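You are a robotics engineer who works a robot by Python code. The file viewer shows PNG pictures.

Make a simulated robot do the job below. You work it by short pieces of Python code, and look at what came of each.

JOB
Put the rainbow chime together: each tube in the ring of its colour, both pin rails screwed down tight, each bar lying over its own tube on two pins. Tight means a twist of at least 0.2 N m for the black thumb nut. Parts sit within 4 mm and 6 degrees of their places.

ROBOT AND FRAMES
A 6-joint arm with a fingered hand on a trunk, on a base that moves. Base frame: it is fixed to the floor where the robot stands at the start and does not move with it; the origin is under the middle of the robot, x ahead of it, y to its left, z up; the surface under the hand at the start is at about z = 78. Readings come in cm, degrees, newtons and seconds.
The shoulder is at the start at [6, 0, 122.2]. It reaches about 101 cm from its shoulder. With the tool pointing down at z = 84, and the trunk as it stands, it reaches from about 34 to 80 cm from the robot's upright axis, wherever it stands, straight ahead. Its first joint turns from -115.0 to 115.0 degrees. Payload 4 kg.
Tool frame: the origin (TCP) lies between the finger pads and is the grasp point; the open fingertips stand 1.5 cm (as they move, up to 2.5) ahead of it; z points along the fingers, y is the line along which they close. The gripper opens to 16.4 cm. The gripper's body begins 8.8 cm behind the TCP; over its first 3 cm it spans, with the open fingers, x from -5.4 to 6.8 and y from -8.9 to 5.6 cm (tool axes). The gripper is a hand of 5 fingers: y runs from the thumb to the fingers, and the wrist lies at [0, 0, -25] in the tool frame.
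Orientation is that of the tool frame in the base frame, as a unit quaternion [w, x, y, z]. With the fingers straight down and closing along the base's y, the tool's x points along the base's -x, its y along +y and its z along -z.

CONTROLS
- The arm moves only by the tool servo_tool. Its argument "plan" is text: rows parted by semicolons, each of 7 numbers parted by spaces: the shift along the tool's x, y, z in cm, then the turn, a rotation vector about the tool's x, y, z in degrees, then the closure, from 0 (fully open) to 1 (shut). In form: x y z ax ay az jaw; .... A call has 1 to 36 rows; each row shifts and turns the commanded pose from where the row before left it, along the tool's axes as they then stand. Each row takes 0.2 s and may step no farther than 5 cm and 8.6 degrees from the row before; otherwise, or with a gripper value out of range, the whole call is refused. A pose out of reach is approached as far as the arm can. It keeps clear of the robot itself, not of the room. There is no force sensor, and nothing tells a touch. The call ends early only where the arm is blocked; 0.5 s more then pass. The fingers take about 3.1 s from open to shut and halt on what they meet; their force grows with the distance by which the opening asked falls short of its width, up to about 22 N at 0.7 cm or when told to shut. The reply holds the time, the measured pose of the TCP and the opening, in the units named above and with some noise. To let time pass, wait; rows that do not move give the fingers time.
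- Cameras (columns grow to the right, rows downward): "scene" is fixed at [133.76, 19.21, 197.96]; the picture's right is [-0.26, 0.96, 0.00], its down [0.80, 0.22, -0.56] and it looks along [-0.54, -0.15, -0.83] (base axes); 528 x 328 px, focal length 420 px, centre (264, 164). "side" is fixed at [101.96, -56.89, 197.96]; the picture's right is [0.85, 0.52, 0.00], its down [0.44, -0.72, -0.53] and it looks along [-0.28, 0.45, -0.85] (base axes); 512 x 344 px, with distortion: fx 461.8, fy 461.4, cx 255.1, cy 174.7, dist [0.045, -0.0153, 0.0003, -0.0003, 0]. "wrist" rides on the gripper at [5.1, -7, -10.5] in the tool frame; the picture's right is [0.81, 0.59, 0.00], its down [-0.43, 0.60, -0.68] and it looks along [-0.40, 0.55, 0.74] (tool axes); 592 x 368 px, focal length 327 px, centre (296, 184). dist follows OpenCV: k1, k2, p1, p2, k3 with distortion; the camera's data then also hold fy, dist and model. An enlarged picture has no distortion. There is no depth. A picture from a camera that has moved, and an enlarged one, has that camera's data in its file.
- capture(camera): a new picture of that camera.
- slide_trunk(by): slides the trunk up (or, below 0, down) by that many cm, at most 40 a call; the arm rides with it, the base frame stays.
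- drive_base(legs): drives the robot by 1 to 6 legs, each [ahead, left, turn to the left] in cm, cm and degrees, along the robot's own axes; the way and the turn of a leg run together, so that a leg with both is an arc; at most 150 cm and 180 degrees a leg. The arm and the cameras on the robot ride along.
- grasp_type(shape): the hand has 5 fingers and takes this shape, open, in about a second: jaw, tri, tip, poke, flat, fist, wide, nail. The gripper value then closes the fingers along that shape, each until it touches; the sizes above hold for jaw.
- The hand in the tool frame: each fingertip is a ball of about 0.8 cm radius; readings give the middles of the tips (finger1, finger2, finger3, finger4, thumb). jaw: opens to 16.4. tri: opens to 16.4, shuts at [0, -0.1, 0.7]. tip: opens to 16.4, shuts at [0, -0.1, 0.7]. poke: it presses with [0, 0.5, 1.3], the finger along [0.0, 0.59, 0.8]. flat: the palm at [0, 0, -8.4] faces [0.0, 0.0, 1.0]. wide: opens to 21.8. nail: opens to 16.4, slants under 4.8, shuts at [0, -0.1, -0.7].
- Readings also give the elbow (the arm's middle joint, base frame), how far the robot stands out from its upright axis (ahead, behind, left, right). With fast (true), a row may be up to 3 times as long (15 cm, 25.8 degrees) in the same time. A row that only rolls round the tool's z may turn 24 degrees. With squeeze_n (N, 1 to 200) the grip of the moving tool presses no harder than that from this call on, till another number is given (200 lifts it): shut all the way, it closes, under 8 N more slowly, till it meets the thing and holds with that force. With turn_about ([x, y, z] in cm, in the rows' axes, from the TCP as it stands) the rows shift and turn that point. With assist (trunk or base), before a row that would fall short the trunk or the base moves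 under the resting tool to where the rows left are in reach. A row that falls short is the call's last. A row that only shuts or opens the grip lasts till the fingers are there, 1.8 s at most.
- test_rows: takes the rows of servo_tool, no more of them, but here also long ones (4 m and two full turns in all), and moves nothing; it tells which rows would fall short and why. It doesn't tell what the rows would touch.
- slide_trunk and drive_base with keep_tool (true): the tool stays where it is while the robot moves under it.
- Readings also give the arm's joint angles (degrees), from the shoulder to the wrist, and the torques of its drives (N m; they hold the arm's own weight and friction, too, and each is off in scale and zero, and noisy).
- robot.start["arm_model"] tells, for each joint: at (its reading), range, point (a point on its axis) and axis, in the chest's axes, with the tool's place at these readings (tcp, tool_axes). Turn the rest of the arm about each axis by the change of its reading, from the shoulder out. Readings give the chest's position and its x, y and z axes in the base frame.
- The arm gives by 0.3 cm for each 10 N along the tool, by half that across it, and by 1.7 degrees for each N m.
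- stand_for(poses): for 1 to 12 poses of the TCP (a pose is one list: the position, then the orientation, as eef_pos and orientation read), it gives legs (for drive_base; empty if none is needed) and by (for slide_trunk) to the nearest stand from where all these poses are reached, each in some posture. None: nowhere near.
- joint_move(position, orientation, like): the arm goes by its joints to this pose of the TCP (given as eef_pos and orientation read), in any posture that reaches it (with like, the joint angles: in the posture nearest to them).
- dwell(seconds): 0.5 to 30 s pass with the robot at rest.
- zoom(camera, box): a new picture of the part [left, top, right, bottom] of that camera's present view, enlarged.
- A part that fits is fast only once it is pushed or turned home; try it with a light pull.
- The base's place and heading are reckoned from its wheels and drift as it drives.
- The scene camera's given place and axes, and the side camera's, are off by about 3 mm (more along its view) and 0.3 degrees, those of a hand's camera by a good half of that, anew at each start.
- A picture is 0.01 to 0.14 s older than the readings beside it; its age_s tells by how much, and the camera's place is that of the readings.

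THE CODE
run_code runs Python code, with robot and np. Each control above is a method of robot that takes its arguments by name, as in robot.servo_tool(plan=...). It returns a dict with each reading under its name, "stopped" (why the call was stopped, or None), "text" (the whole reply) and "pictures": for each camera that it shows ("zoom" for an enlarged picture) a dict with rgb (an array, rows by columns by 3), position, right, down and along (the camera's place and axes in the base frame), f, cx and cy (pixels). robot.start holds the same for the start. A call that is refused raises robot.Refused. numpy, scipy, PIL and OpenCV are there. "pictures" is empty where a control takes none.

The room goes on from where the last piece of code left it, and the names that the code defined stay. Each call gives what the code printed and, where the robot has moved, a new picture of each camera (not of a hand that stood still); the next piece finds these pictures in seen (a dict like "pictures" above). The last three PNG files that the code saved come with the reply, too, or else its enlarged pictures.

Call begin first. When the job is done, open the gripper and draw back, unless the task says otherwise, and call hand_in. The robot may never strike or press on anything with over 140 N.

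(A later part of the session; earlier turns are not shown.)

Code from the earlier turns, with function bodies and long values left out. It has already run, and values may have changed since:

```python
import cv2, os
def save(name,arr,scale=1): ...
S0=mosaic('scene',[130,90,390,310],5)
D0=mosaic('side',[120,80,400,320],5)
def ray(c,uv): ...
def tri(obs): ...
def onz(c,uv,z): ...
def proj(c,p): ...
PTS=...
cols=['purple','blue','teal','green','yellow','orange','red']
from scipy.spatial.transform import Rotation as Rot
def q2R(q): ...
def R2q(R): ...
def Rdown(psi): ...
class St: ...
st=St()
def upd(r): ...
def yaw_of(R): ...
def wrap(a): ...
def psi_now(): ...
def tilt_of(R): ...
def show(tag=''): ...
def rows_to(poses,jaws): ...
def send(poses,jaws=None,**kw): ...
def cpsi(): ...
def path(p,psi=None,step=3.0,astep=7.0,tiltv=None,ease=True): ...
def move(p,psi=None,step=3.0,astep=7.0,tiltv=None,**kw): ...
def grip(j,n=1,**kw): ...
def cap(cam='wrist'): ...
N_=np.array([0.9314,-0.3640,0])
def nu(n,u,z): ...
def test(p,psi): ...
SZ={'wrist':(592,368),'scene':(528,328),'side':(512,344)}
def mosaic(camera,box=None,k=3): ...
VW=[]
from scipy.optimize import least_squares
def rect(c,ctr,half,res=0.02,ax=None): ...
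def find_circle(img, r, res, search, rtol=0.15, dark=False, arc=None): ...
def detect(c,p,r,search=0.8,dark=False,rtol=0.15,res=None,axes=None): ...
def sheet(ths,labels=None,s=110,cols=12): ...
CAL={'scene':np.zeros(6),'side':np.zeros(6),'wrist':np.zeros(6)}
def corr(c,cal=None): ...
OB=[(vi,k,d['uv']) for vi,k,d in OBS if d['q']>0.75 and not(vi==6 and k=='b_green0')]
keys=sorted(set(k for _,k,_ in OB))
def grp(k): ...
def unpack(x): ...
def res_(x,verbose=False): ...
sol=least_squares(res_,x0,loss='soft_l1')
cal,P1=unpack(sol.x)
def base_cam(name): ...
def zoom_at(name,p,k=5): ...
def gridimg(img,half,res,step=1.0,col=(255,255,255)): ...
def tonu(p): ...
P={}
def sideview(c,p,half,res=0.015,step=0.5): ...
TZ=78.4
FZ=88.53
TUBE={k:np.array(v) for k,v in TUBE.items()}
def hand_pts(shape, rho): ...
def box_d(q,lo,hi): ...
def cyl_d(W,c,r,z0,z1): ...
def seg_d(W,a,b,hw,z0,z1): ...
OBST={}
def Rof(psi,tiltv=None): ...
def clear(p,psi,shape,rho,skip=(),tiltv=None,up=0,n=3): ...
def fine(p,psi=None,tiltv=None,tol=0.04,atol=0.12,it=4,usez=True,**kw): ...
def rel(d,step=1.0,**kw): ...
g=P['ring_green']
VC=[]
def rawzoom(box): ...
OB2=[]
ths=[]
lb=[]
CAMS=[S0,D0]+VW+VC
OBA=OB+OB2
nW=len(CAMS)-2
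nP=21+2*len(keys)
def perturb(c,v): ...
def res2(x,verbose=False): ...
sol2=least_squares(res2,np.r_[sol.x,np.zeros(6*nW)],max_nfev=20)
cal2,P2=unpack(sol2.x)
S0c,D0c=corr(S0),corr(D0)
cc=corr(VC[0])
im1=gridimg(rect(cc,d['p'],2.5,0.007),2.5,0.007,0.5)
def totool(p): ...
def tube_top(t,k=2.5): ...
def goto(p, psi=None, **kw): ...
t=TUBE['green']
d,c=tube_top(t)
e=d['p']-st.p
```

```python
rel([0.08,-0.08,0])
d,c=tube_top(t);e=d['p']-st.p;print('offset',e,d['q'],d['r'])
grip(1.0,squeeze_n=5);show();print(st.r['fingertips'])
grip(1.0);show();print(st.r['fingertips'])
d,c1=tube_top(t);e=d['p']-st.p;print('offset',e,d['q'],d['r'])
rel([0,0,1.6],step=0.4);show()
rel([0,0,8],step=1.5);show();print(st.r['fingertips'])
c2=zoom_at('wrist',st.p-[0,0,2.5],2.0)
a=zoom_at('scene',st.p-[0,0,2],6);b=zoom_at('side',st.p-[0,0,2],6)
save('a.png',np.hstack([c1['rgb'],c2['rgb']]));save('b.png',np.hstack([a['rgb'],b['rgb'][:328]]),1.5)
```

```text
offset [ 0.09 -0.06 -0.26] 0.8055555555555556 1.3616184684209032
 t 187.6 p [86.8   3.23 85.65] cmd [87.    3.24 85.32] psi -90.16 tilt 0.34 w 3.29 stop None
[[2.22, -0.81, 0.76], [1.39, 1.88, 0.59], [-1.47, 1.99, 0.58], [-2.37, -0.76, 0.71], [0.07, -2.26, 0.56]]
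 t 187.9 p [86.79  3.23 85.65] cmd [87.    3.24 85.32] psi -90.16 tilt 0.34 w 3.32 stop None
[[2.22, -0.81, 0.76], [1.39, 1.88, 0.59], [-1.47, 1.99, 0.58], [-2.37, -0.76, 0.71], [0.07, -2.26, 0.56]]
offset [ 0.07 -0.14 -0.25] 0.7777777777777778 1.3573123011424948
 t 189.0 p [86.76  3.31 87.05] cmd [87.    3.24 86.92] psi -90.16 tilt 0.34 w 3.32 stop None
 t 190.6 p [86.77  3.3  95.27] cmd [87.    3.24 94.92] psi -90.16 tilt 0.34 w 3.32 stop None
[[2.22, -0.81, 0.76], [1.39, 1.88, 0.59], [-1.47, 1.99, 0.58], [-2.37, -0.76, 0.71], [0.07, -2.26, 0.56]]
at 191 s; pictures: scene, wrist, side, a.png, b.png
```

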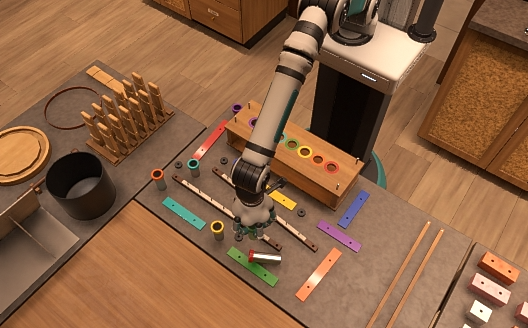

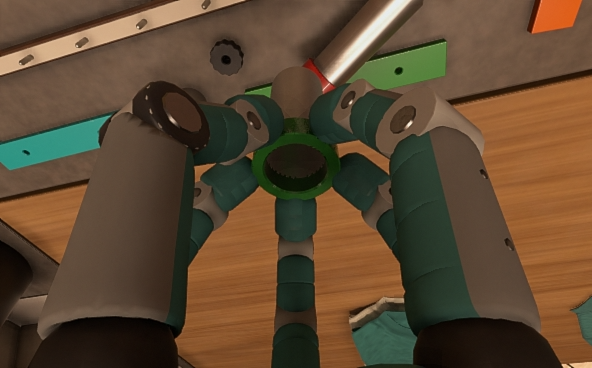

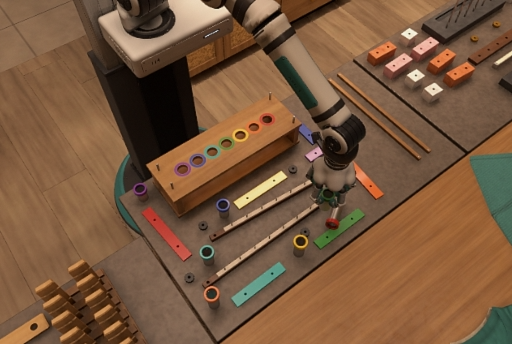

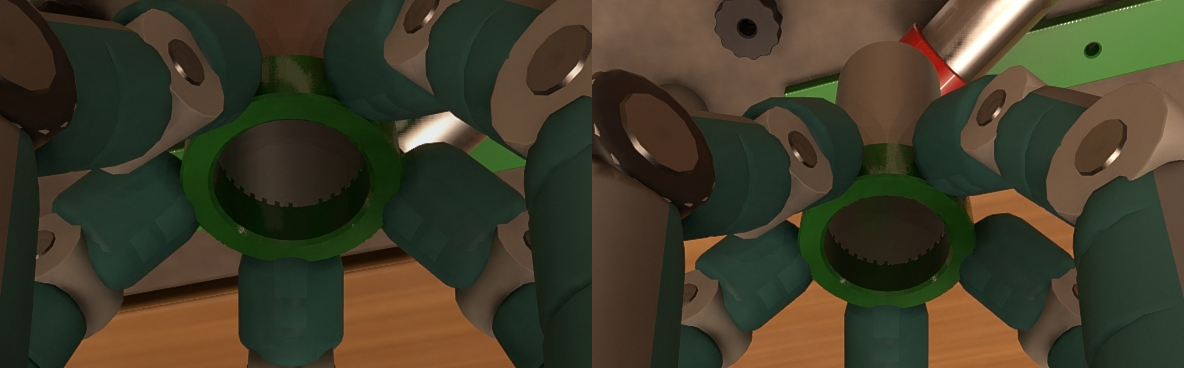

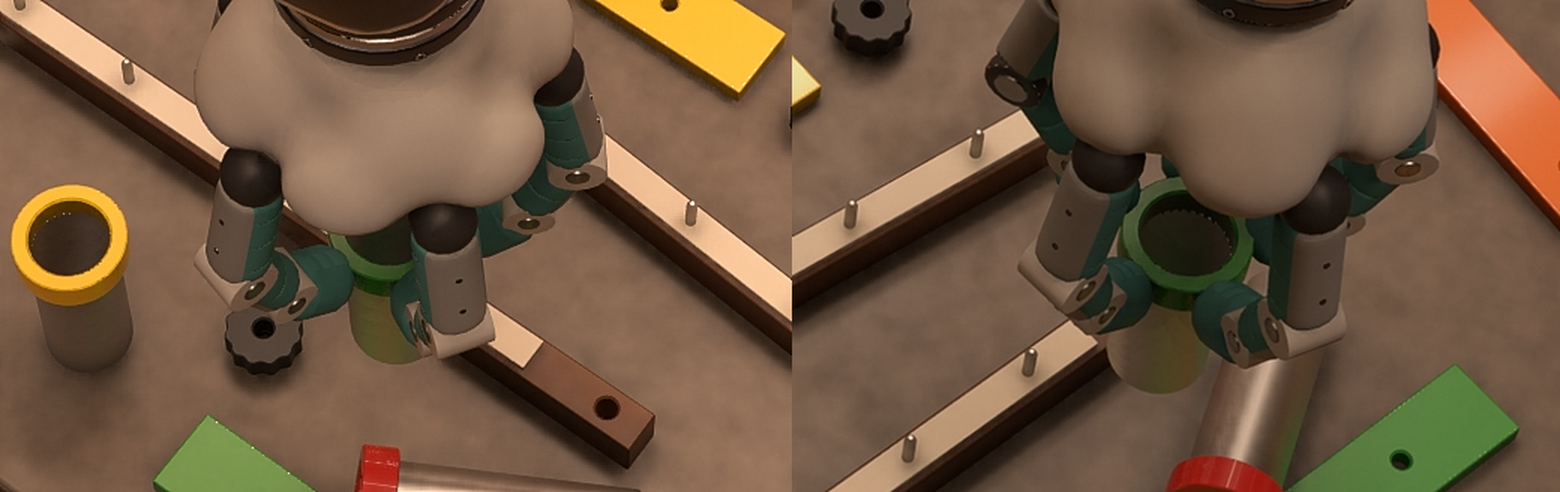

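```python
def fit_arc(c,p,r,half_ang=70,search=0.35,free_r=False,res=0.012,az=None,axes=None):
    half=r+search+0.3
    img=rect(c,p,half,res,axes);n=img.shape[0];c0=(n-1)/2
    ex,ey=(np.array([1.,0,0]),np.array([0,1.,0])) if axes is None else axes
    f=cv2.GaussianBlur(img.astype(np.float32),(0,0),1.5)
    gx=cv2.Sobel(f,cv2.CV_32F,1,0)/8;gy=cv2.Sobel(f,cv2.CV_32F,0,1)/8
    dv=c['position']-p
    a0=np.arctan2(dv@ey,dv@ex) if az is None else np.radians(az)
    th=a0+np.radians(np.linspace(-half_ang,half_ang,61));cs,sn=np.cos(th),-np.sin(th);rp=r/res
    s=int(search/res);X,Y=np.meshgrid(np.arange(-s,s+1),np.arange(-s,s+1))
    xs=np.round(c0+X[...,None]+rp*cs).astype(int);ys=np.round(c0+Y[...,None]+rp*sn).astype(int)
    g=np.linalg.norm(gx[ys,xs]*cs[:,None]+gy[ys,xs]*sn[:,None],axis=-1)
    sc=np.sqrt(g).mean(-1);i=np.unravel_index(sc.argmax(),sc.shape);x,y,rr=c0+X[i],c0+Y[i],rp
    for it in range(2):
        ds=np.linspace(-0.07,0.07,29)/res
        xs=(x+(rr+ds[None])*cs[:,None]).astype(np.float32);ys=(y+(rr+ds[None])*sn[:,None]).astype(np.float32)
        g=np.linalg.norm(cv2.remap(gx,xs,ys,cv2.INTER_LINEAR)*cs[:,None,None]+cv2.remap(gy,xs,ys,cv2.INTER_LINEAR)*sn[:,None,None],axis=-1)
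        k=g.argmax(1);ok=(k>0)&(k<28);px=x+(rr+ds[k])*cs;py=y+(rr+ds[k])*sn
        if free_r:
            so=least_squares(lambda v:np.hypot(px[ok]-v[0],py[ok]-v[1])-v[2],[x,y,rr],loss='cauchy',f_scale=1.0);x,y,rr=so.x
        else:
            so=least_squares(lambda v:np.hypot(px[ok]-v[0],py[ok]-v[1])-rr,[x,y],loss='cauchy',f_scale=1.0);x,y=so.x
    q=(np.abs(so.fun)*res<0.025).sum()/61
    t=img.copy()
    for a,b in zip(cs[::2],sn[::2]): cv2.circle(t,(int((x+rr*a)*16),int((y+rr*b)*16)),20,(255,255,255) if q>0.6 else (255,0,0),-1,cv2.LINE_AA,4)
    pw=np.asarray(p)+(x-c0)*res*ex-(y-c0)*res*ey
    return dict(p=pw,uv=proj(c,pw),r=rr*res,q=q,th=t)
g=P['ring_green'];Lb=7.25
move([st.cp[0],st.cp[1],102],step=2);move([g[0]+0.2,g[1],102],-110)
goto(g+[0,0,Lb+0.7],step=1.2);show()
pb=st.p+st.R@np.array([0,0,Lb]);ths=[];ims=[];ob=[]
for nm,k in(('wrist',2.5),('scene',6),('side',6)):
    c=zoom_at(nm,pb,k);d=fit_arc(c,pb,1.5,75,free_r=True);dr=fit_arc(c,g,2.365,85)
    print(nm,'bottom',d['p'],round(d['r'],3),round(d['q'],2),'ring',dr['p'],round(dr['q'],2),'diff',d['p']-dr['p'])
    ths+=[d['th'],dr['th']];ims.append(c['rgb'][:328]);ob.append((c,d['uv']))
print(tri(ob),tri(ob[1:]))
save('a.png',sheet(ths,None,260,6));save('b.png',np.hstack(ims))
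```

```text
t 197.3 p [52.86  6.44 96.53] cmd [53.15  6.49 96.39] psi -109.95 tilt 0.16 w 3.33 stop None
wrist bottom [52.97  6.5  89.28] 1.481 0.93 ring [52.96  6.68 88.53] 1.0 diff [ 0.01 -0.18  0.75]
scene bottom [53.01  6.37 89.28] 1.502 0.87 ring [53.02  6.57 88.53] 1.0 diff [-0.01 -0.2   0.75]
side bottom [53.04  6.38 89.28] 1.497 0.92 ring [53.03  6.56 88.53] 1.0 diff [ 0.01 -0.18  0.75]
(array([52.99,  6.41, 89.21]), np.float64(0.05903257683530041)) (array([53.04,  6.37, 89.31]), np.float64(0.0059548571440253455))
at 197 s; pictures: scene, wrist, side, a.png, b.png
```

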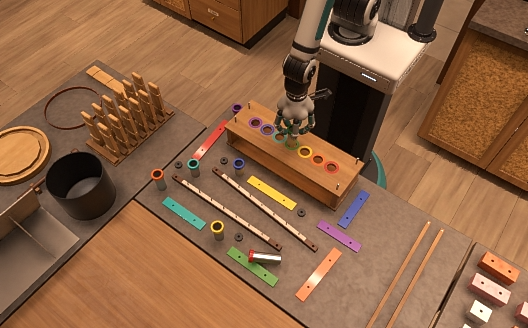

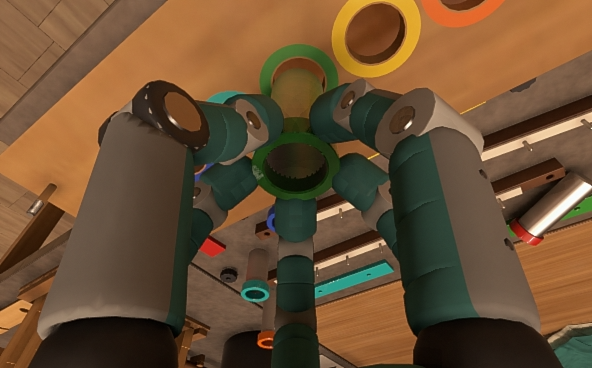

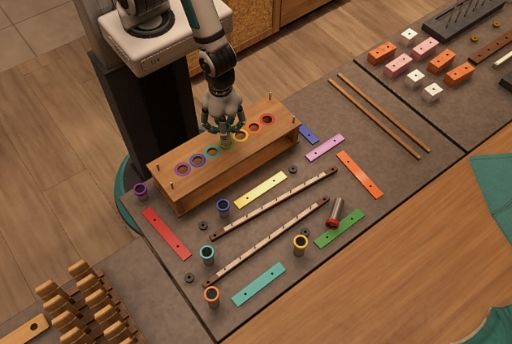

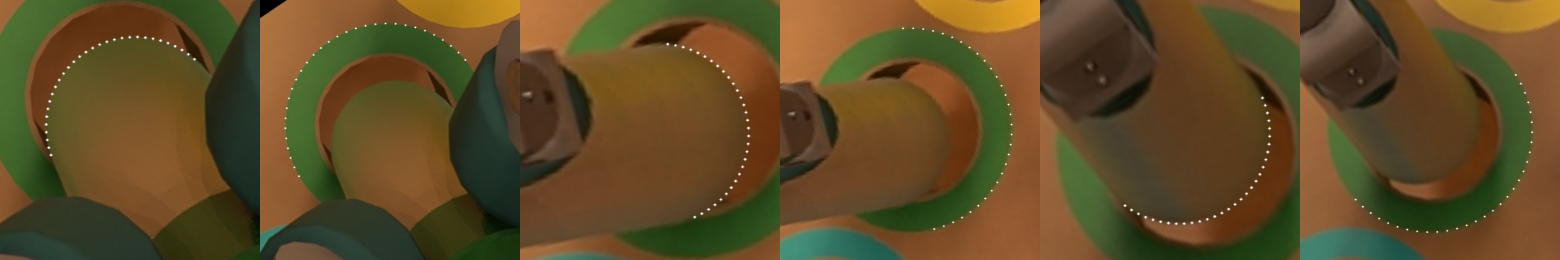

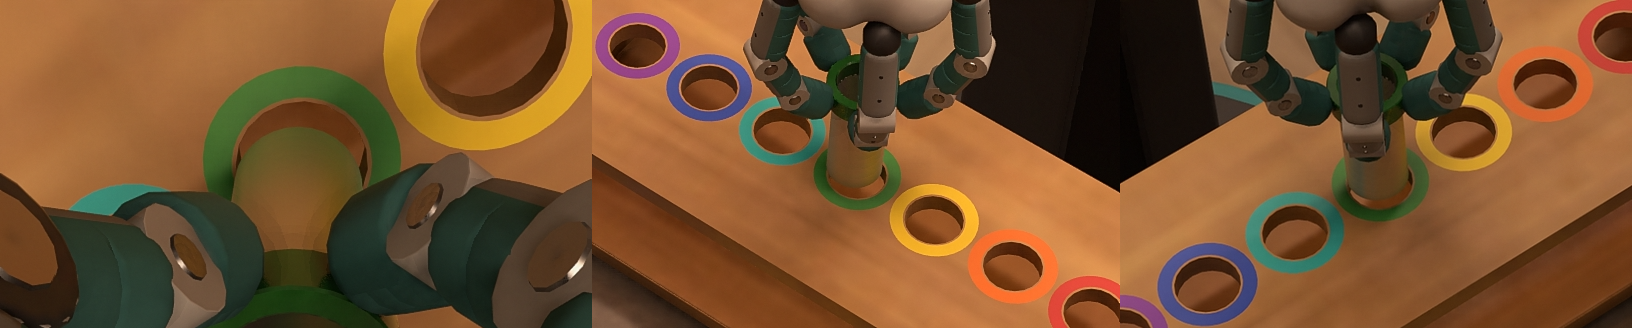

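```python
def tube_err(col,pb_tool,cams=(('wrist',2.5),('scene',6),('side',6)),verbose=True):
    g=P['ring_'+col];pb=st.p+st.R@np.array(pb_tool);ths=[];A=[];b=[];ims=[]
    for nm,k in cams:
        c=zoom_at(nm,pb,k);d=fit_arc(c,pb,1.495,75);dr=fit_arc(c,g,2.365,85)
        df=d['p']-dr['p'];ths+=[d['th'],dr['th']];ims.append(c['rgb'][:328])
        if verbose: print('  ',nm,df,round(d['q'],2),round(dr['q'],2))
        if d['q']>0.55 and dr['q']>0.45:
            v=pb-c['position'];s=v[:2]/v[2]
            A+=[[1,0,-s[0]],[0,1,-s[1]]];b+=list(df[:2])
    if not A: return None,ths,ims
    A.append([0,0,0.25]);b.append(0)
    x=np.linalg.lstsq(np.array(A),np.array(b),rcond=None)[0]
    return np.array([x[0],x[1],pb[2]+x[2]-g[2]]),ths,ims
def align_tube(col,pb_tool,h=0.3,tol=0.035,n=5,cams=(('wrist',2.5),('side',6))):
    for i in range(n):
        e,ths,ims=tube_err(col,pb_tool,cams,False);print('err',e)
        if e is None: raise RuntimeError('no fit')
        if np.linalg.norm(e[:2])<tol and e[2]<h+0.15: return e,ths,ims
        assert np.linalg.norm(e[:2])<0.7
        rel([-e[0]*0.9,-e[1]*0.9,min(0,h-e[2]) if e[2]>h+0.1 else 0])
    return e,ths,ims
pbt=[0,0,Lb]
e,ths,ims=align_tube('green',pbt)
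tq0=st.r['joint torques'];show()
rel([0,0,-0.8],step=0.2);show();print(tq0,st.r['joint torques'],st.r['fingertips'])
e,ths,ims=tube_err('green',pbt);print(e)
save('b.png',np.hstack(ims))
```

```text
err [ 0.02 -0.19  0.76]
err [-0.11  0.13 -0.01]
err [-0.07  0.09 -0.07]
err [ 0.09 -0.17  0.29]
err [-0.06  0.08 -0.05]
 t 199.9 p [53.05  6.54 95.96] cmd [53.27  6.54 95.94] psi -109.95 tilt 0.16 w 3.3 stop None
 t 200.9 p [53.14  6.52 95.24] cmd [53.27  6.54 95.14] psi -109.95 tilt 0.11 w 3.26 stop None
[-0.2, -8.92, 0.0, -6.14, 0.03, 0.07, -0.03] [-0.02, -8.8, 0.13, -5.95, 0.04, -0.08, -0.07] [[2.27, -0.8, 0.7], [1.4, 1.89, 0.7], [-1.53, 2.15, 0.72], [-2.37, -0.76, 0.71], [0.07, -2.26, 0.56]]
   wrist [ 0.06 -0.11 -0.54] 0.72 0.98
   scene [-0.29 -0.06 -0.54] 0.74 1.0
   side [-0.17  0.23 -0.54] 0.74 1.0
[-0.04  0.01 -0.22]
at 201 s; pictures: scene, wrist, side, b.png
```

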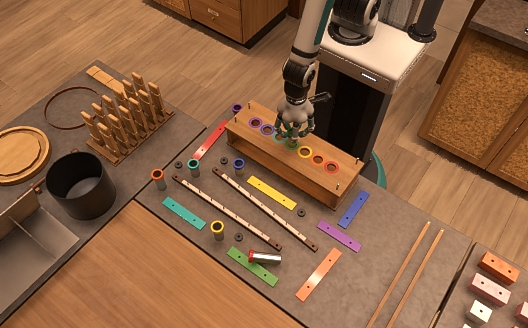

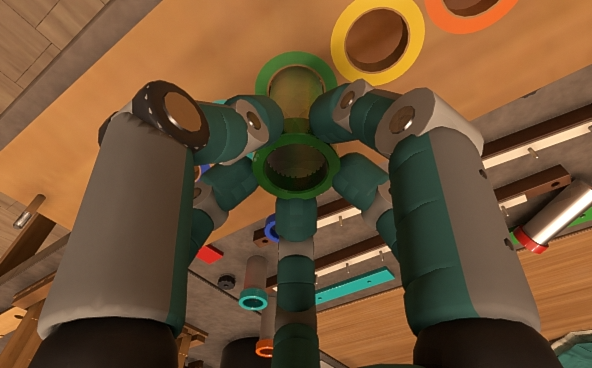

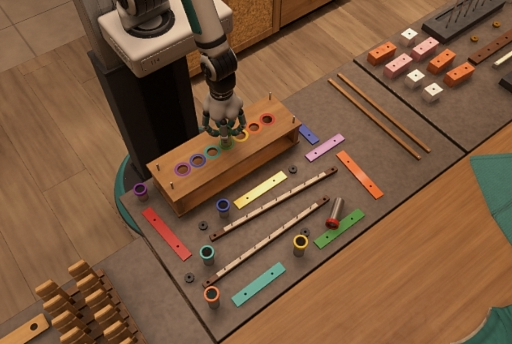

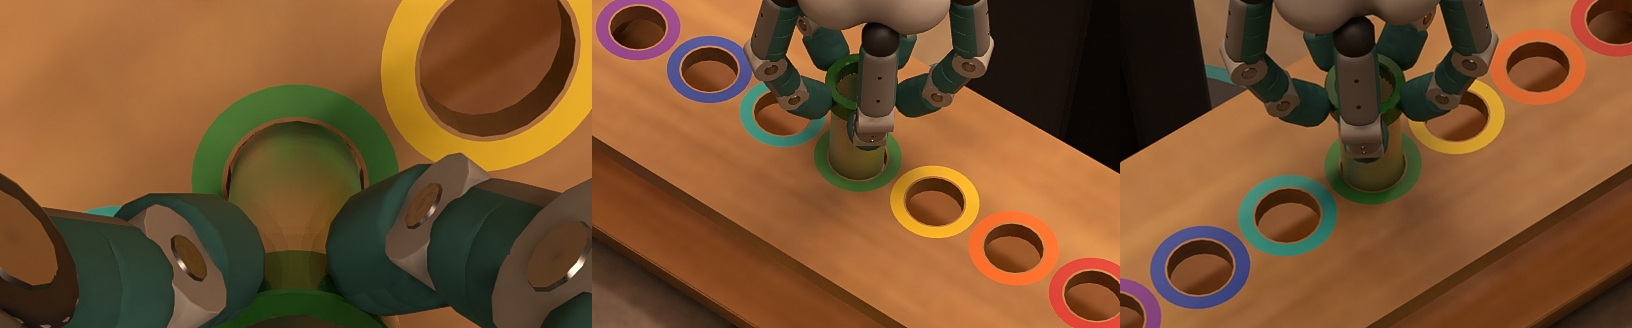

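```python
def collar_tool(z=0.25):
    p=st.p+st.R@np.array([0,0,z]);c=zoom_at('wrist',p,2.5);d=detect(c,p,1.37,0.7,True,0.1,axes=(st.R[:,0],-st.R[:,1]))
    return totool(d['p']),round(d['r'],3),round(d['q'],2)
print(collar_tool())
rel([0,0,-1.0],step=0.3);show();print(collar_tool(),st.r['joint torques'])
ct=collar_tool()
assert np.linalg.norm(ct[0][:2])<0.3
goto([g[0],g[1],FZ+1.75],step=0.6);show();print(collar_tool(),st.r['joint torques'])
a=zoom_at('scene',g,6);b=zoom_at('side',g,6);save('b.png',np.hstack([a['rgb'],b['rgb'][:328]]),1.5)
```

```text
(array([-0.09, -0.12,  0.25]), np.float64(1.38), np.float64(0.56))
 t 202.2 p [53.08  6.63 94.26] cmd [53.27  6.54 94.14] psi -109.95 tilt 0.16 w 3.26 stop None
(array([-0.18, -0.02,  0.25]), np.float64(1.441), np.float64(0.47)) [-0.38, -8.9, 0.37, -5.56, -0.1, -0.12, -0.01]
 t 204.5 p [53.02  6.55 90.33] cmd [53.21  6.48 90.16] psi -109.95 tilt 0.23 w 3.25 stop None
(array([-0.13,  0.02,  0.25]), np.float64(1.372), np.float64(0.58)) [1.31, -9.65, 0.04, -4.59, -0.31, -0.03, -0.08]
at 204 s; pictures: scene, wrist, side, b.png
```

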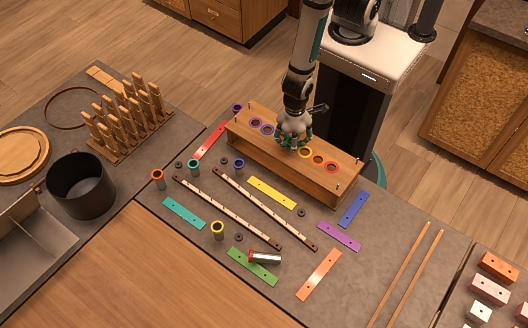

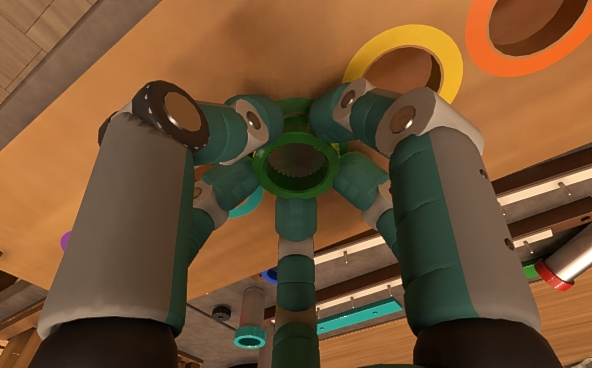

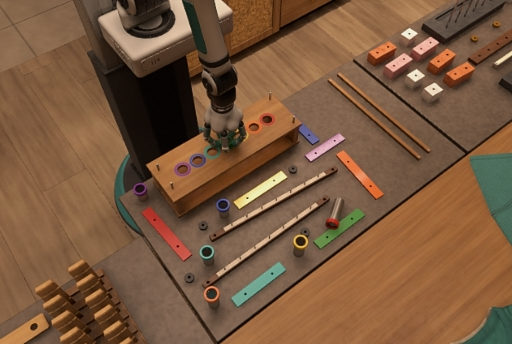

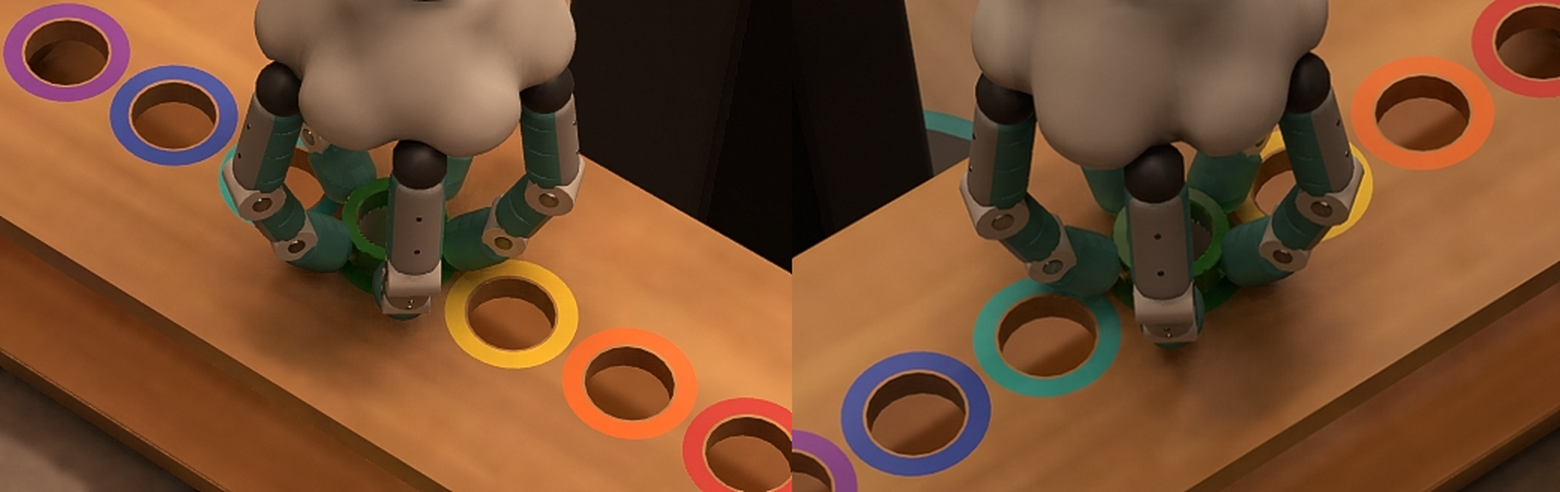

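```python
grip(0.7);rel([0,0,3],step=0.8);show()
def seated(col):
    g=P['ring_'+col];t=g+[0,0,1.2]
    ds=[];ims=[]
    for nm in('scene','side'):
        c=zoom_at(nm,t,6);d=detect(c,t,1.38,0.4,True,0.12);ds.append((c,d['uv']));ims.append(c['rgb'][:328])
    p,e=tri(ds);print(col,'top rel ring',p-g,round(e,2));return np.hstack(ims)
rel([0,0,9],step=2.5)
OBST['t_green']=lambda W:cyl_d(W,P['ring_green'],1.9,FZ,FZ+1.2)
t=TUBE['yellow'];grip(0.68);move([t[0],t[1],102],-110)
save('b.png',seated('green'),1.5)
```

```text
t 207.1 p [53.09  6.48 93.27] cmd [53.21  6.48 93.16] psi -109.95 tilt 0.16 w 4.93 stop None
green top rel ring [ 0.05 -0.11  1.1 ] 0.0
at 212 s; pictures: scene, wrist, side, b.png
```

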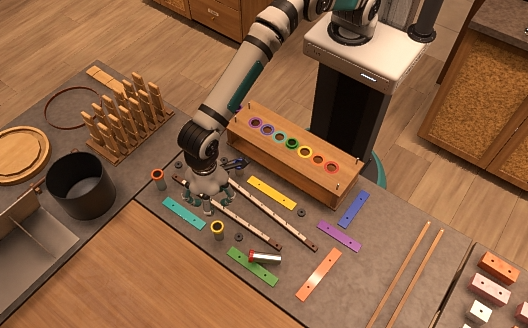

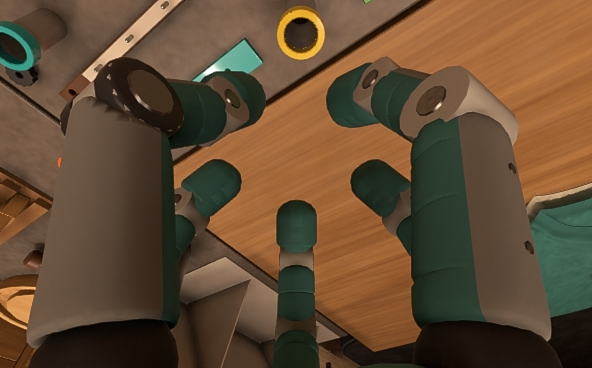

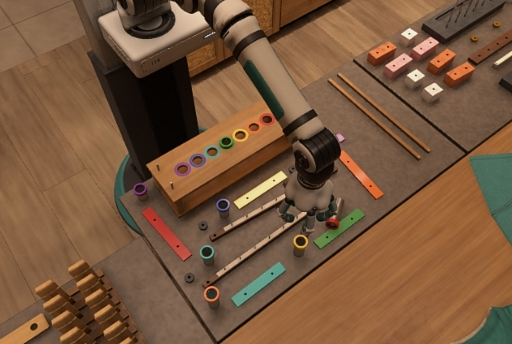

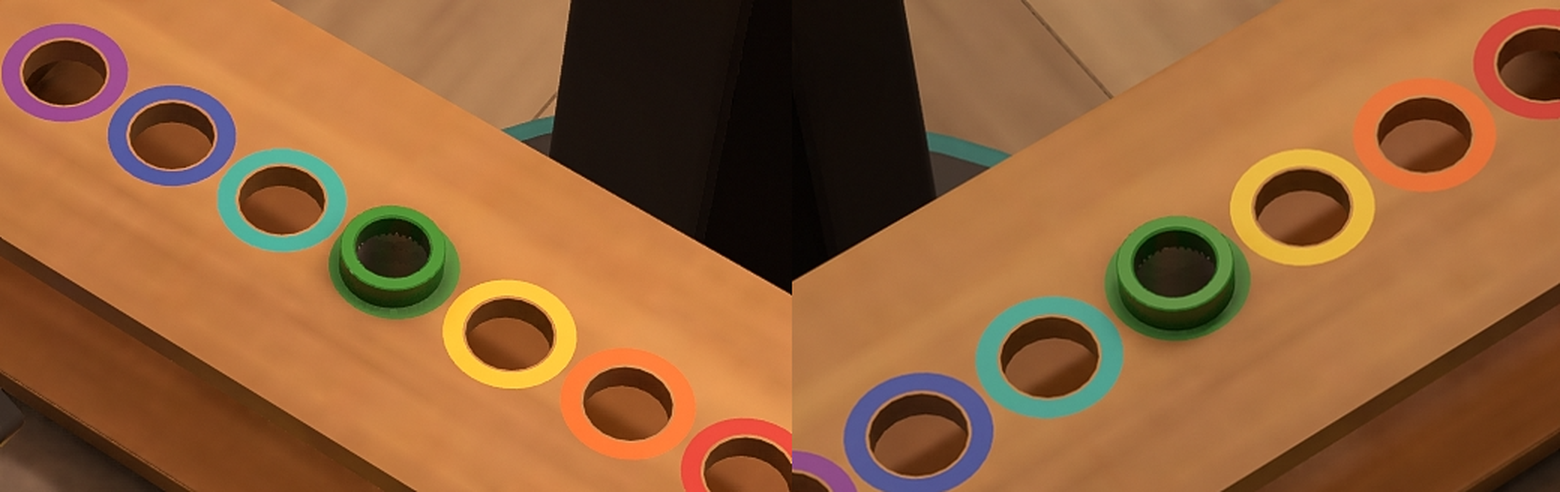

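```python
def pick_tube(col,psi,hover=102):
    t=TUBE[col]
    if st.r['shape']!='jaw': upd(robot.grasp_type(shape='jaw'))
    if abs(st.jaw-0.68)>0.005: grip(0.68)
    if st.cp[2]<hover-0.5: move([st.cp[0],st.cp[1],hover],step=2.5)
    move([t[0],t[1],hover],psi)
    goto(t+[0,0,8],step=2.5)
    d,c=tube_top(t);assert d['q']>0.45 and np.linalg.norm(d['p']-t)<0.5,(d['q'],d['p']-t)
    goto(t+[0,0,2.6],step=1.5)
    d,c=tube_top(t);e=d['p']-st.p
    assert d['q']>0.45 and np.linalg.norm(e[:2])<0.5,(d['q'],e)
    rel([e[0]*0.8,e[1]*0.8,e[2]+0.1],step=0.6)
    for i in range(2):
        d,c=tube_top(t);e=d['p']-st.p;print('offset',e,round(d['q'],2))
        if np.linalg.norm(e[:2])<0.1: break
        rel([e[0]*0.8,e[1]*0.8,0])
    grip(1.0,squeeze_n=5);grip(1.0);print('w',st.r['gripper_width'])
    assert 3.0<st.r['gripper_width']<3.9
    Lb=st.p[2]-TZ
    rel([0,0,1.6],step=0.4);move([st.cp[0],st.cp[1],FZ+Lb+6.5],step=2)
    OBST.pop('t_'+col,None)
    return np.array([0,0,Lb])
def ring_wrist(col):
    g=P['ring_'+col];c=zoom_at('wrist',g,2.2);d=fit_arc(c,g,2.365,85,0.3)
    return d
def hover_tube(col,psi,pbt,tiltv=None):
    g=P['ring_'+col];R=Rof(psi,tiltv)
    tp=g-R@pbt
    move([tp[0]+0.2,tp[1],st.cp[2]],psi,tiltv=tiltv)
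    goto(tp+[0,0,1.0],step=1.2,tiltv=tiltv)
    e,ths,ims=tube_err(col,pbt);print('err',e)
    save('a.png',sheet(ths,None,200,6))
    assert e is not None and np.linalg.norm(e[:2])<0.6
    dr=ring_wrist(col);assert dr['q']>0.45
    pbt=totool(dr['p']+e);print('bottom in tool',pbt)
    for h in (0.6,0.3,0.3,0.3):
        rel([-e[0]*0.85,-e[1]*0.85,min(0,h-e[2])])
        dr=ring_wrist(col);e=st.p+st.R@pbt-dr['p'];print('err',e,round(dr['q'],2))
        if h<0.4 and np.linalg.norm(e[:2])<0.05: break
    return pbt,e
def insert_tube(col,e,zrel=1.8):
    g=P['ring_'+col];c0=collar_tool();print(c0)
    rel([-e[0]*0.6,-e[1]*0.6,-e[2]-0.5],step=0.2)
    c1=collar_tool();print(c1,st.r['joint torques'])
    assert np.linalg.norm(c1[0]-c0[0])<0.25
    rel([0,0,-1.0],step=0.3);c1=collar_tool();print(c1,st.r['joint torques'])
    assert np.linalg.norm(c1[0]-c0[0])<0.3
    rel([(g[0]-st.p[0])*0.7,(g[1]-st.p[1])*0.7,FZ+zrel-st.p[2]],step=0.6);show();print(st.r['joint torques'])
    grip(0.7);rel([0,0,3],step=0.8);move([st.cp[0],st.cp[1],102],step=2.5)
    OBST['t_'+col]=lambda W:cyl_d(W,g,1.9,FZ,FZ+1.2)
pbt=pick_tube('yellow',-110)
pbt,e=hover_tube('yellow',-129.35,pbt)
insert_tube('yellow',e)
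save('b.png',seated('yellow'),1.5)
```

```text
offset [ 0.06 -0.08 -0.12] 1.0
offset [ 0.06 -0.05 -0.14] 1.0
w 3.44
   wrist [-0.04 -0.07  1.05] 0.98 1.0
   scene [-0.02 -0.08  1.05] 0.89 0.98
   side [-0.03 -0.07  1.05] 0.95 1.0
err [-0.03 -0.07  1.04]
bottom in tool [-0.02 -0.18  7.55]
err [0.05 0.07 0.4 ] 1.0
err [0.09 0.15 0.45] 1.0
err [-0.14 -0.15  0.1 ] 1.0
err [-0.11 -0.08  0.22] 1.0
(array([-0.09, -0.07,  0.25]), np.float64(1.367), np.float64(0.99))
(array([-0.17, -0.06,  0.25]), np.float64(1.368), np.float64(0.96)) [-0.5, -9.0, 0.36, -6.55, 0.03, -0.06, -0.02]
(array([-0.25, -0.03,  0.25]), np.float64(1.373), np.float64(0.94)) [-0.51, -9.33, 0.25, -5.81, -0.02, -0.11, -0.03]
 t 234.2 p [54.93 11.12 90.33] cmd [55.07 11.2  90.15] psi -129.07 tilt 0.26 w 3.32 stop None
[0.7, -10.36, 0.3, -3.59, -0.05, 0.18, -0.1]
yellow top rel ring [-0.07 -0.06  1.11] 0.0
at 238 s; pictures: scene, wrist, side, a.png, b.png
```

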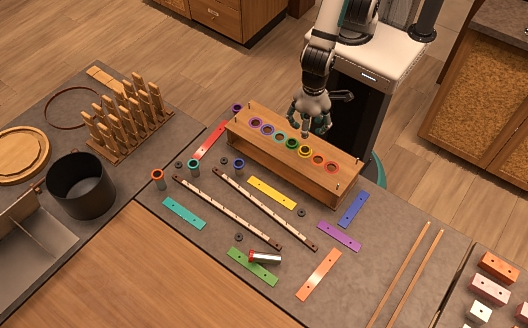

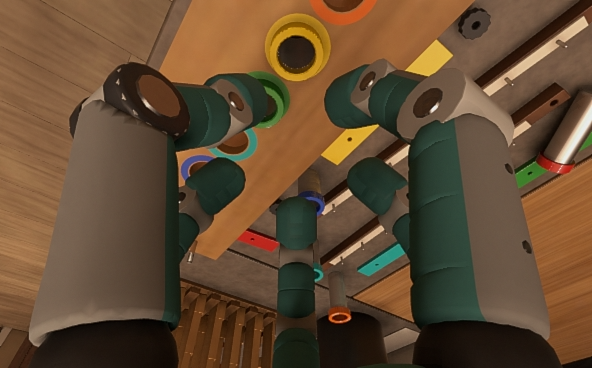

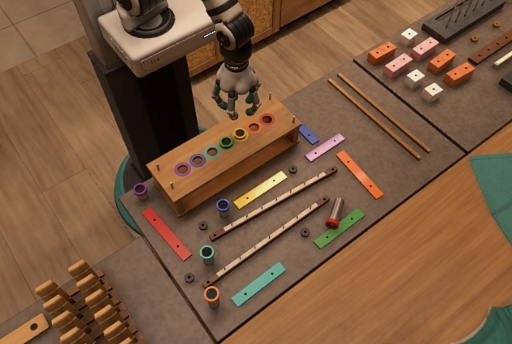

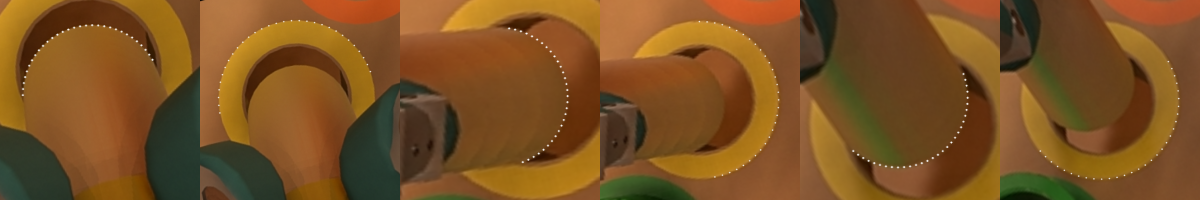

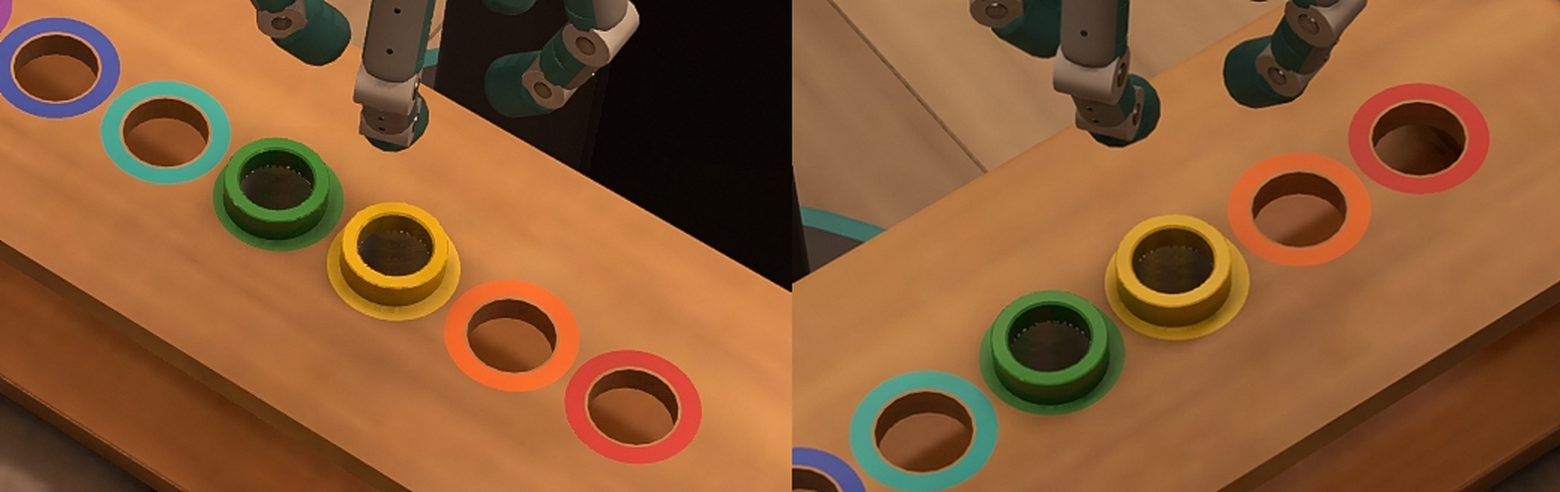

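```python
pbt=pick_tube('orange',-125)
pbt,e=hover_tube('orange',-129.35,pbt)
insert_tube('orange',e)
im1=seated('orange')
pbt=pick_tube('teal',-110)
pbt,e=hover_tube('teal',-93.35,pbt)
insert_tube('teal',e)
save('b.png',np.vstack([im1,seated('teal')]),1.2)
```

```text
offset [ 0.14 -0.1   0.  ] 0.92
offset [-0.23 -0.12 -0.05] 0.97
w 2.97
Traceback (most recent call last):
  File "code28", line 2, in <module>
    pbt=pick_tube('orange',-125)
  File "code27", line 19, in pick_tube
    assert 3.0<st.r['gripper_width']<3.9
           ^^^^^^^^^^^^^^^^^^^^^^^^^^^^^
AssertionError
at 251 s; pictures: scene, wrist, side, 379_zoom.png, 381_zoom.png, 383_zoom.png
```

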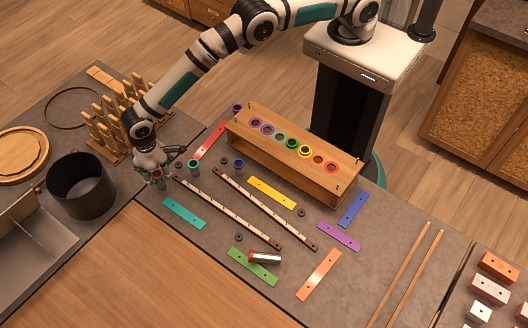

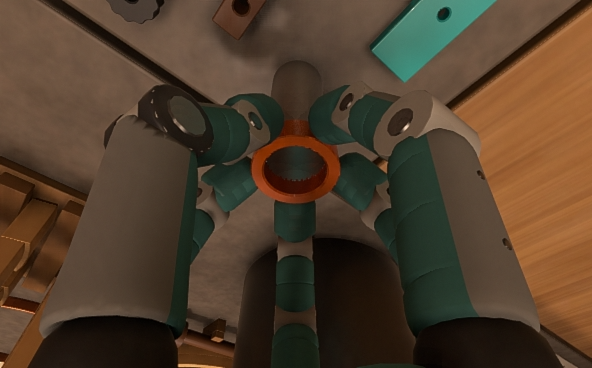

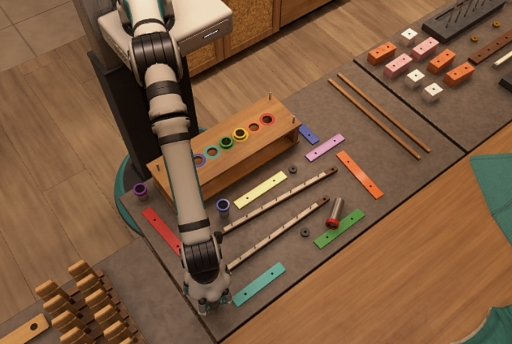

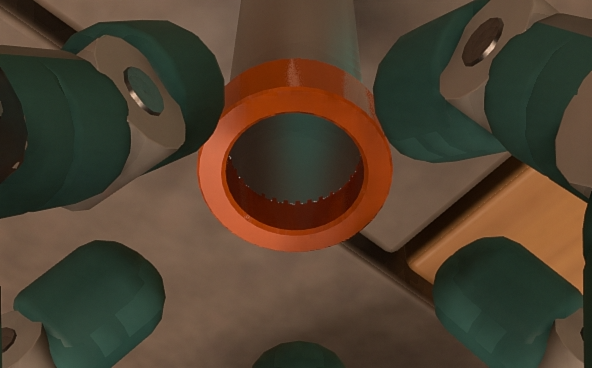

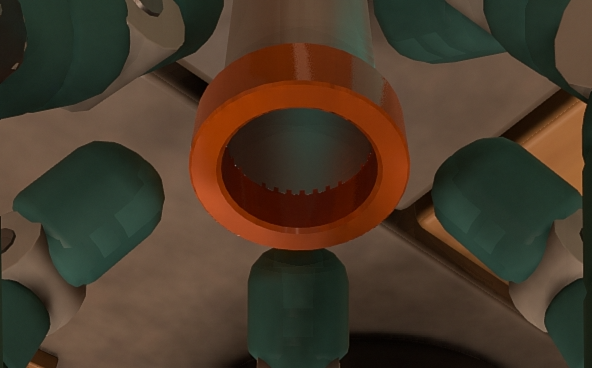

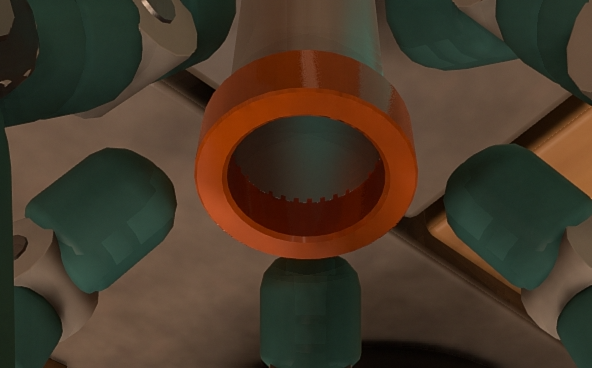

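```python
print(st.r['fingertips'],collar_tool())
Lb=st.p[2]-TZ
rel([0,0,1.6],step=0.4);print(collar_tool());move([st.cp[0],st.cp[1],FZ+Lb+6.5],step=2);show();print(collar_tool())
OBST.pop('t_orange',None)
pbt,e=hover_tube('orange',-129.35,np.array([0,0,Lb]))
insert_tube('orange',e)
save('b.png',seated('orange'),1.2)
```

```text
[[2.18, -0.68, 0.7], [1.32, 1.89, 0.85], [-1.61, 2.09, 0.68], [-2.34, -0.65, 0.69], [-0.08, -2.32, 0.71]] (array([-0.31,  0.27,  0.25]), np.float64(1.381), np.float64(0.97))
(array([-0.23,  0.15,  0.25]), np.float64(1.375), np.float64(1.0))
 t 254.6 p [ 73.84 -32.1  103.24] cmd [ 74.1  -32.   103.14] psi -124.82 tilt 0.26 w 2.97 stop None
(array([-0.22,  0.05,  0.25]), np.float64(1.354), np.float64(0.78))
   wrist [ 0.02 -0.02  1.11] 1.0 1.0
   scene [ 0.03 -0.03  1.11] 0.92 1.0
   side [ 0.03 -0.06  1.11] 0.93 1.0
err [ 0.02 -0.03  1.08]
bottom in tool [-0.08  0.19  8.14]
err [ 0.   -0.03  0.66] 1.0
err [0.02 0.06 0.28] 1.0
err [-0.12 -0.12  0.21] 1.0
err [ 0.07 -0.08  0.26] 1.0
(array([-0.18,  0.17,  0.25]), np.float64(1.372), np.float64(0.88))
(array([-0.13,  0.19,  0.25]), np.float64(1.37), np.float64(0.85)) [-0.55, -9.45, 0.27, -6.52, -0.06, 0.04, 0.0]
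(array([-0.31,  0.33,  0.25]), np.float64(1.399), np.float64(0.86)) [-0.33, -9.9, 0.22, -5.93, -0.06, -0.05, 0.01]
 t 267.7 p [56.78 15.89 90.52] cmd [56.9  15.94 90.36] psi -129.33 tilt 0.36 w 2.94 stop None
[-0.52, -10.53, 0.21, -4.69, 0.03, -0.02, -0.05]
orange top rel ring [-0.01 -0.06  1.15] 0.02
at 272 s; pictures: scene, wrist, side, a.png, b.png
```

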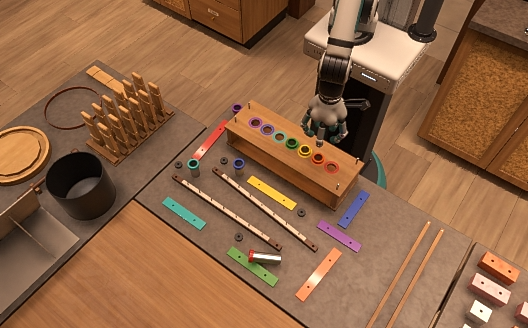

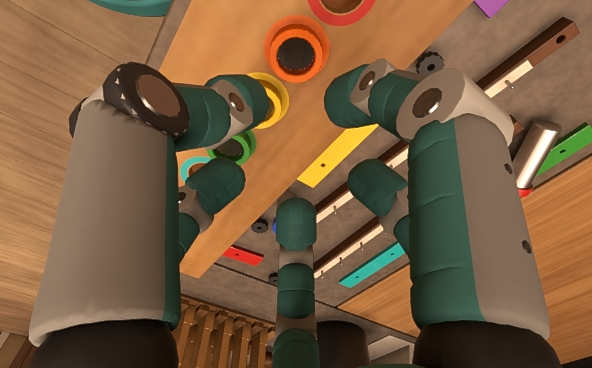

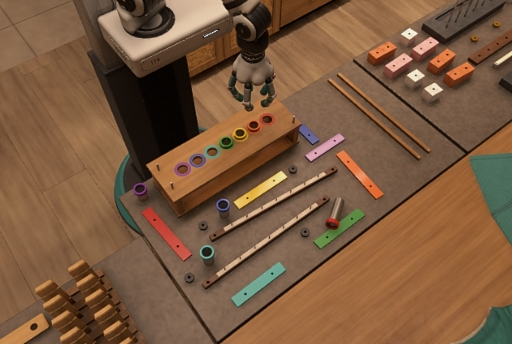

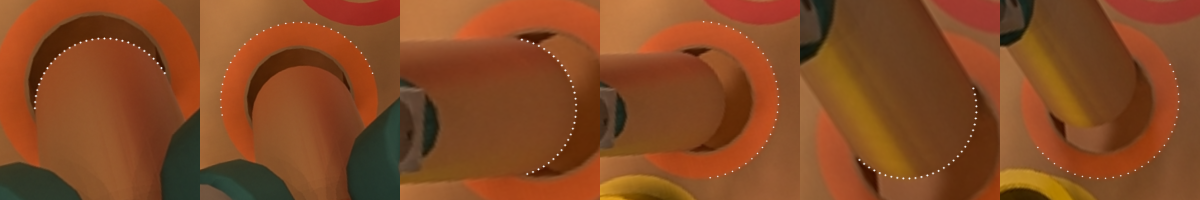

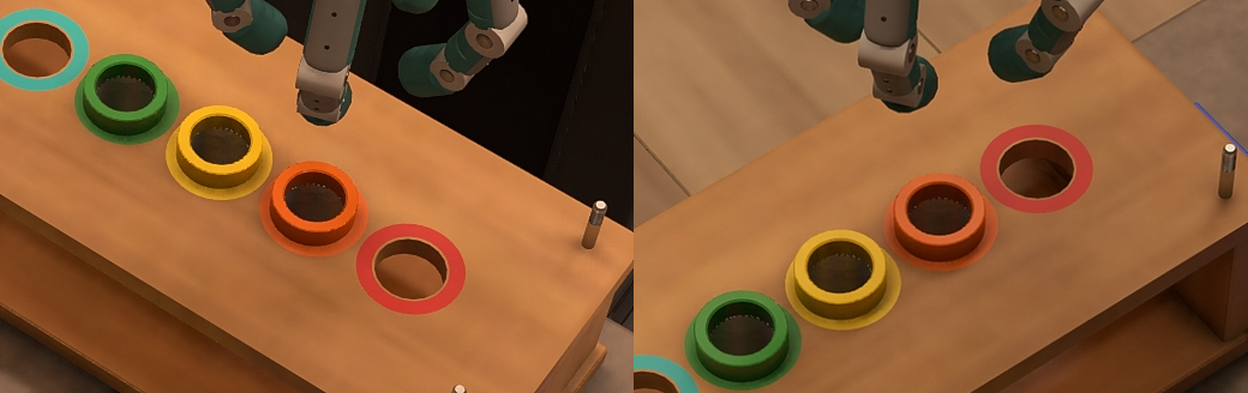

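```python
np.set_printoptions(precision=3)
pp=np.array([c['tR'].T@(c['position']-c['tp']) for c in VW+VC]);print(pp, pp.mean(0),pp.std(0))
for a in('right','down','along'):
    v=np.array([c['tR'].T@c[a] for c in VW+VC]);print(a,v.mean(0),v.std(0))
for i in range(4):
    r=robot.capture(camera='wrist');print({k:v for k,v in r.items() if k in('eef_pos','time')},r['pictures']['wrist']['position'],st.p+st.R@pp.mean(0))
np.set_printoptions(precision=2)
```

```text
[[  5.016  -6.849 -10.573]
 [  5.041  -6.93  -10.498]
 [  5.128  -7.032 -10.548]
 [  5.067  -7.032 -10.465]
 [  5.076  -6.912 -10.442]
 [  4.809  -7.057 -10.62 ]
 [  5.164  -6.923 -10.56 ]
 [  5.194  -6.842 -10.42 ]
 [  5.124  -6.813 -10.643]
 [  4.976  -6.885 -10.552]
 [  5.07   -7.076 -10.69 ]
 [  5.114  -6.925 -10.475]
 [  5.205  -6.955 -10.4  ]
 [  5.124  -6.876 -10.685]
 [  5.105  -6.956 -10.497]
 [  5.097  -7.098 -10.711]
 [  5.105  -6.993 -10.557]
 [  4.996  -6.889 -10.488]
 [  5.157  -6.965 -10.497]] [  5.082  -6.948 -10.543] [0.088 0.08  0.09 ]
right [0.809 0.588 0.   ] [0.001 0.002 0.001]
down [-0.432  0.595 -0.678] [0.002 0.001 0.001]
along [-0.399  0.548  0.735] [0.001 0.001 0.001]
{} [ 54.33  24.16 112.78] [ 54.399  24.099 112.66 ]
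{} [ 54.33  24.16 112.78] [ 54.399  24.099 112.66 ]
{} [ 54.33  24.16 112.78] [ 54.399  24.099 112.66 ]
{} [ 54.33  24.16 112.78] [ 54.399  24.099 112.66 ]
at 272 s; pictures: none, as the robot has not moved
```

```python
HEp=np.array([5.07,-6.955,-10.54]);HEr=np.array([0.809,0.5878,0]);HEa=np.array([-0.3985,0.5483,0.7353]);HEa/=np.linalg.norm(HEa);HEd=np.cross(HEa,HEr)
def fixw(d):
    if getattr(st,'fused',None) is not st.r:
        st.p=(np.array(st.r['eef_pos'])+d['position']-st.R@HEp)/2;st.fused=st.r
    d.update(position=st.p+st.R@HEp,right=st.R@HEr,down=st.R@HEd,along=st.R@HEa);return d
def zoom_at(name,p,k=5):
    c=corr(base_cam(name));uv=proj(c,np.array(p,float));W,H=SZ[name];w=W/k;h=H/k
    l=float(np.clip(uv[0]-w/2,0,W-w));t=float(np.clip(uv[1]-h/2,0,H-h))
    d=dict(robot.zoom(camera=name,box=[l,t,l+w,t+h])['pictures']['zoom']);d['name']=name
    if name=='wrist': fixw(d)
    d['tp']=st.p.copy();d['tR']=st.R.copy()
    return corr(d)
def wrist_full():
    d=dict(robot.capture(camera='wrist')['pictures']['wrist']);d['name']='wrist';fixw(d);return corr(d)
def collar_tool(z=0.25):
    c=zoom_at('wrist',st.p+st.R@np.array([0,0,z]),2.5);p=st.p+st.R@np.array([0,0,z]);d=detect(c,p,1.37,0.7,True,0.1,axes=(st.R[:,0],-st.R[:,1]))
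    return totool(d['p']),round(d['r'],3),round(d['q'],2)
def pick_tube(col,psi,hover=102,jaw=0.68):
    t=TUBE[col]
    if st.r['shape']!='jaw': upd(robot.grasp_type(shape='jaw'))
    if abs(st.jaw-jaw)>0.005: grip(jaw)
    if st.cp[2]<hover-0.5: move([st.cp[0],st.cp[1],hover],step=2.5)
    move([t[0],t[1],hover],psi)
    goto(t+[0,0,9],step=2.5)
    d,c=tube_top(t);assert d['q']>0.45 and np.linalg.norm(d['p']-t)<0.5,(d['q'],d['p']-t)
    goto(t+[0,0,2.6],step=1.5)
    d,c=tube_top(t);e=d['p']-st.p
    assert d['q']>0.45 and np.linalg.norm(e[:2])<0.5,(d['q'],e)
    rel([e[0]*0.8,e[1]*0.8,e[2]+0.1],step=0.6)
    for i in range(2):
        d,c=tube_top(t);e=d['p']-st.p;print('offset',e,round(d['q'],2))
        if np.linalg.norm(e[:2])<0.1: break
        rel([e[0]*0.8,e[1]*0.8,0])
    grip(1.0,squeeze_n=5);grip(1.0);print('w',st.r['gripper_width'])
    assert 2.8<st.r['gripper_width']<3.9
    Lb=st.p[2]-TZ
    rel([0,0,1.6],step=0.4);move([st.cp[0],st.cp[1],FZ+Lb+6.5],step=2)
    OBST.pop('t_'+col,None)
    return np.array([0,0,Lb])
pbt=pick_tube('teal',-110)
pbt,e=hover_tube('teal',-93.35,pbt)
insert_tube('teal',e)
save('b.png',seated('teal'),1.2)
for tl in (0,4,8):
    tv=np.cross([0,0,1],N_)*tl
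    print(tl,[ (ps,clear(TUBE['blue']+[0,0,0.1],ps,'jaw',3.2,('t_blue',),tv,up=8,n=1)) for ps in(-147.35,-75.35)])
```

```text
offset [ 0.04  0.05 -0.02] 0.75
w 3.13
   wrist [-0.    0.11  0.92] 0.92 1.0
   scene [0.01 0.1  0.92] 0.93 0.98
   side [0.01 0.09 0.92] 0.93 0.98
err [0.  0.1 0.9]
bottom in tool [0.04 0.08 6.38]
err [ 0.06 -0.    0.58] 1.0
err [-0.03 -0.01  0.27] 0.97
(array([-0.14,  0.23,  0.25]), np.float64(1.376), np.float64(0.67))
(array([-0.14,  0.23,  0.25]), np.float64(1.377), np.float64(0.65)) [-0.46, -8.95, 0.22, -5.08, -0.03, -0.06, -0.01]
(array([-0.15,  0.22,  0.25]), np.float64(1.384), np.float64(0.64)) [-0.49, -9.39, 0.22, -5.18, -0.01, 0.08, -0.01]
 t 297.2 p [51.13  1.84 90.36] cmd [51.29  1.88 90.18] psi -93.16 tilt 0.32 w 3.22 stop None
[-0.39, -9.69, 0.4, -4.82, -0.14, -0.05, -0.02]
teal top rel ring [ 0.03 -0.11  1.08] 0.0
0 [(-147.35, [(0.39, 'top', 'f40')]), (-75.35, [(0.39, 'top', 'th0')])]
4 [(-147.35, [(0.67, 'top', 'f40')]), (-75.35, [(0.67, 'top', 'th0')])]
8 [(-147.35, [(1.0, 'top', 'f40')]), (-75.35, [(1.0, 'top', 'th0')])]
at 301 s; pictures: scene, wrist, side, a.png, b.png
```

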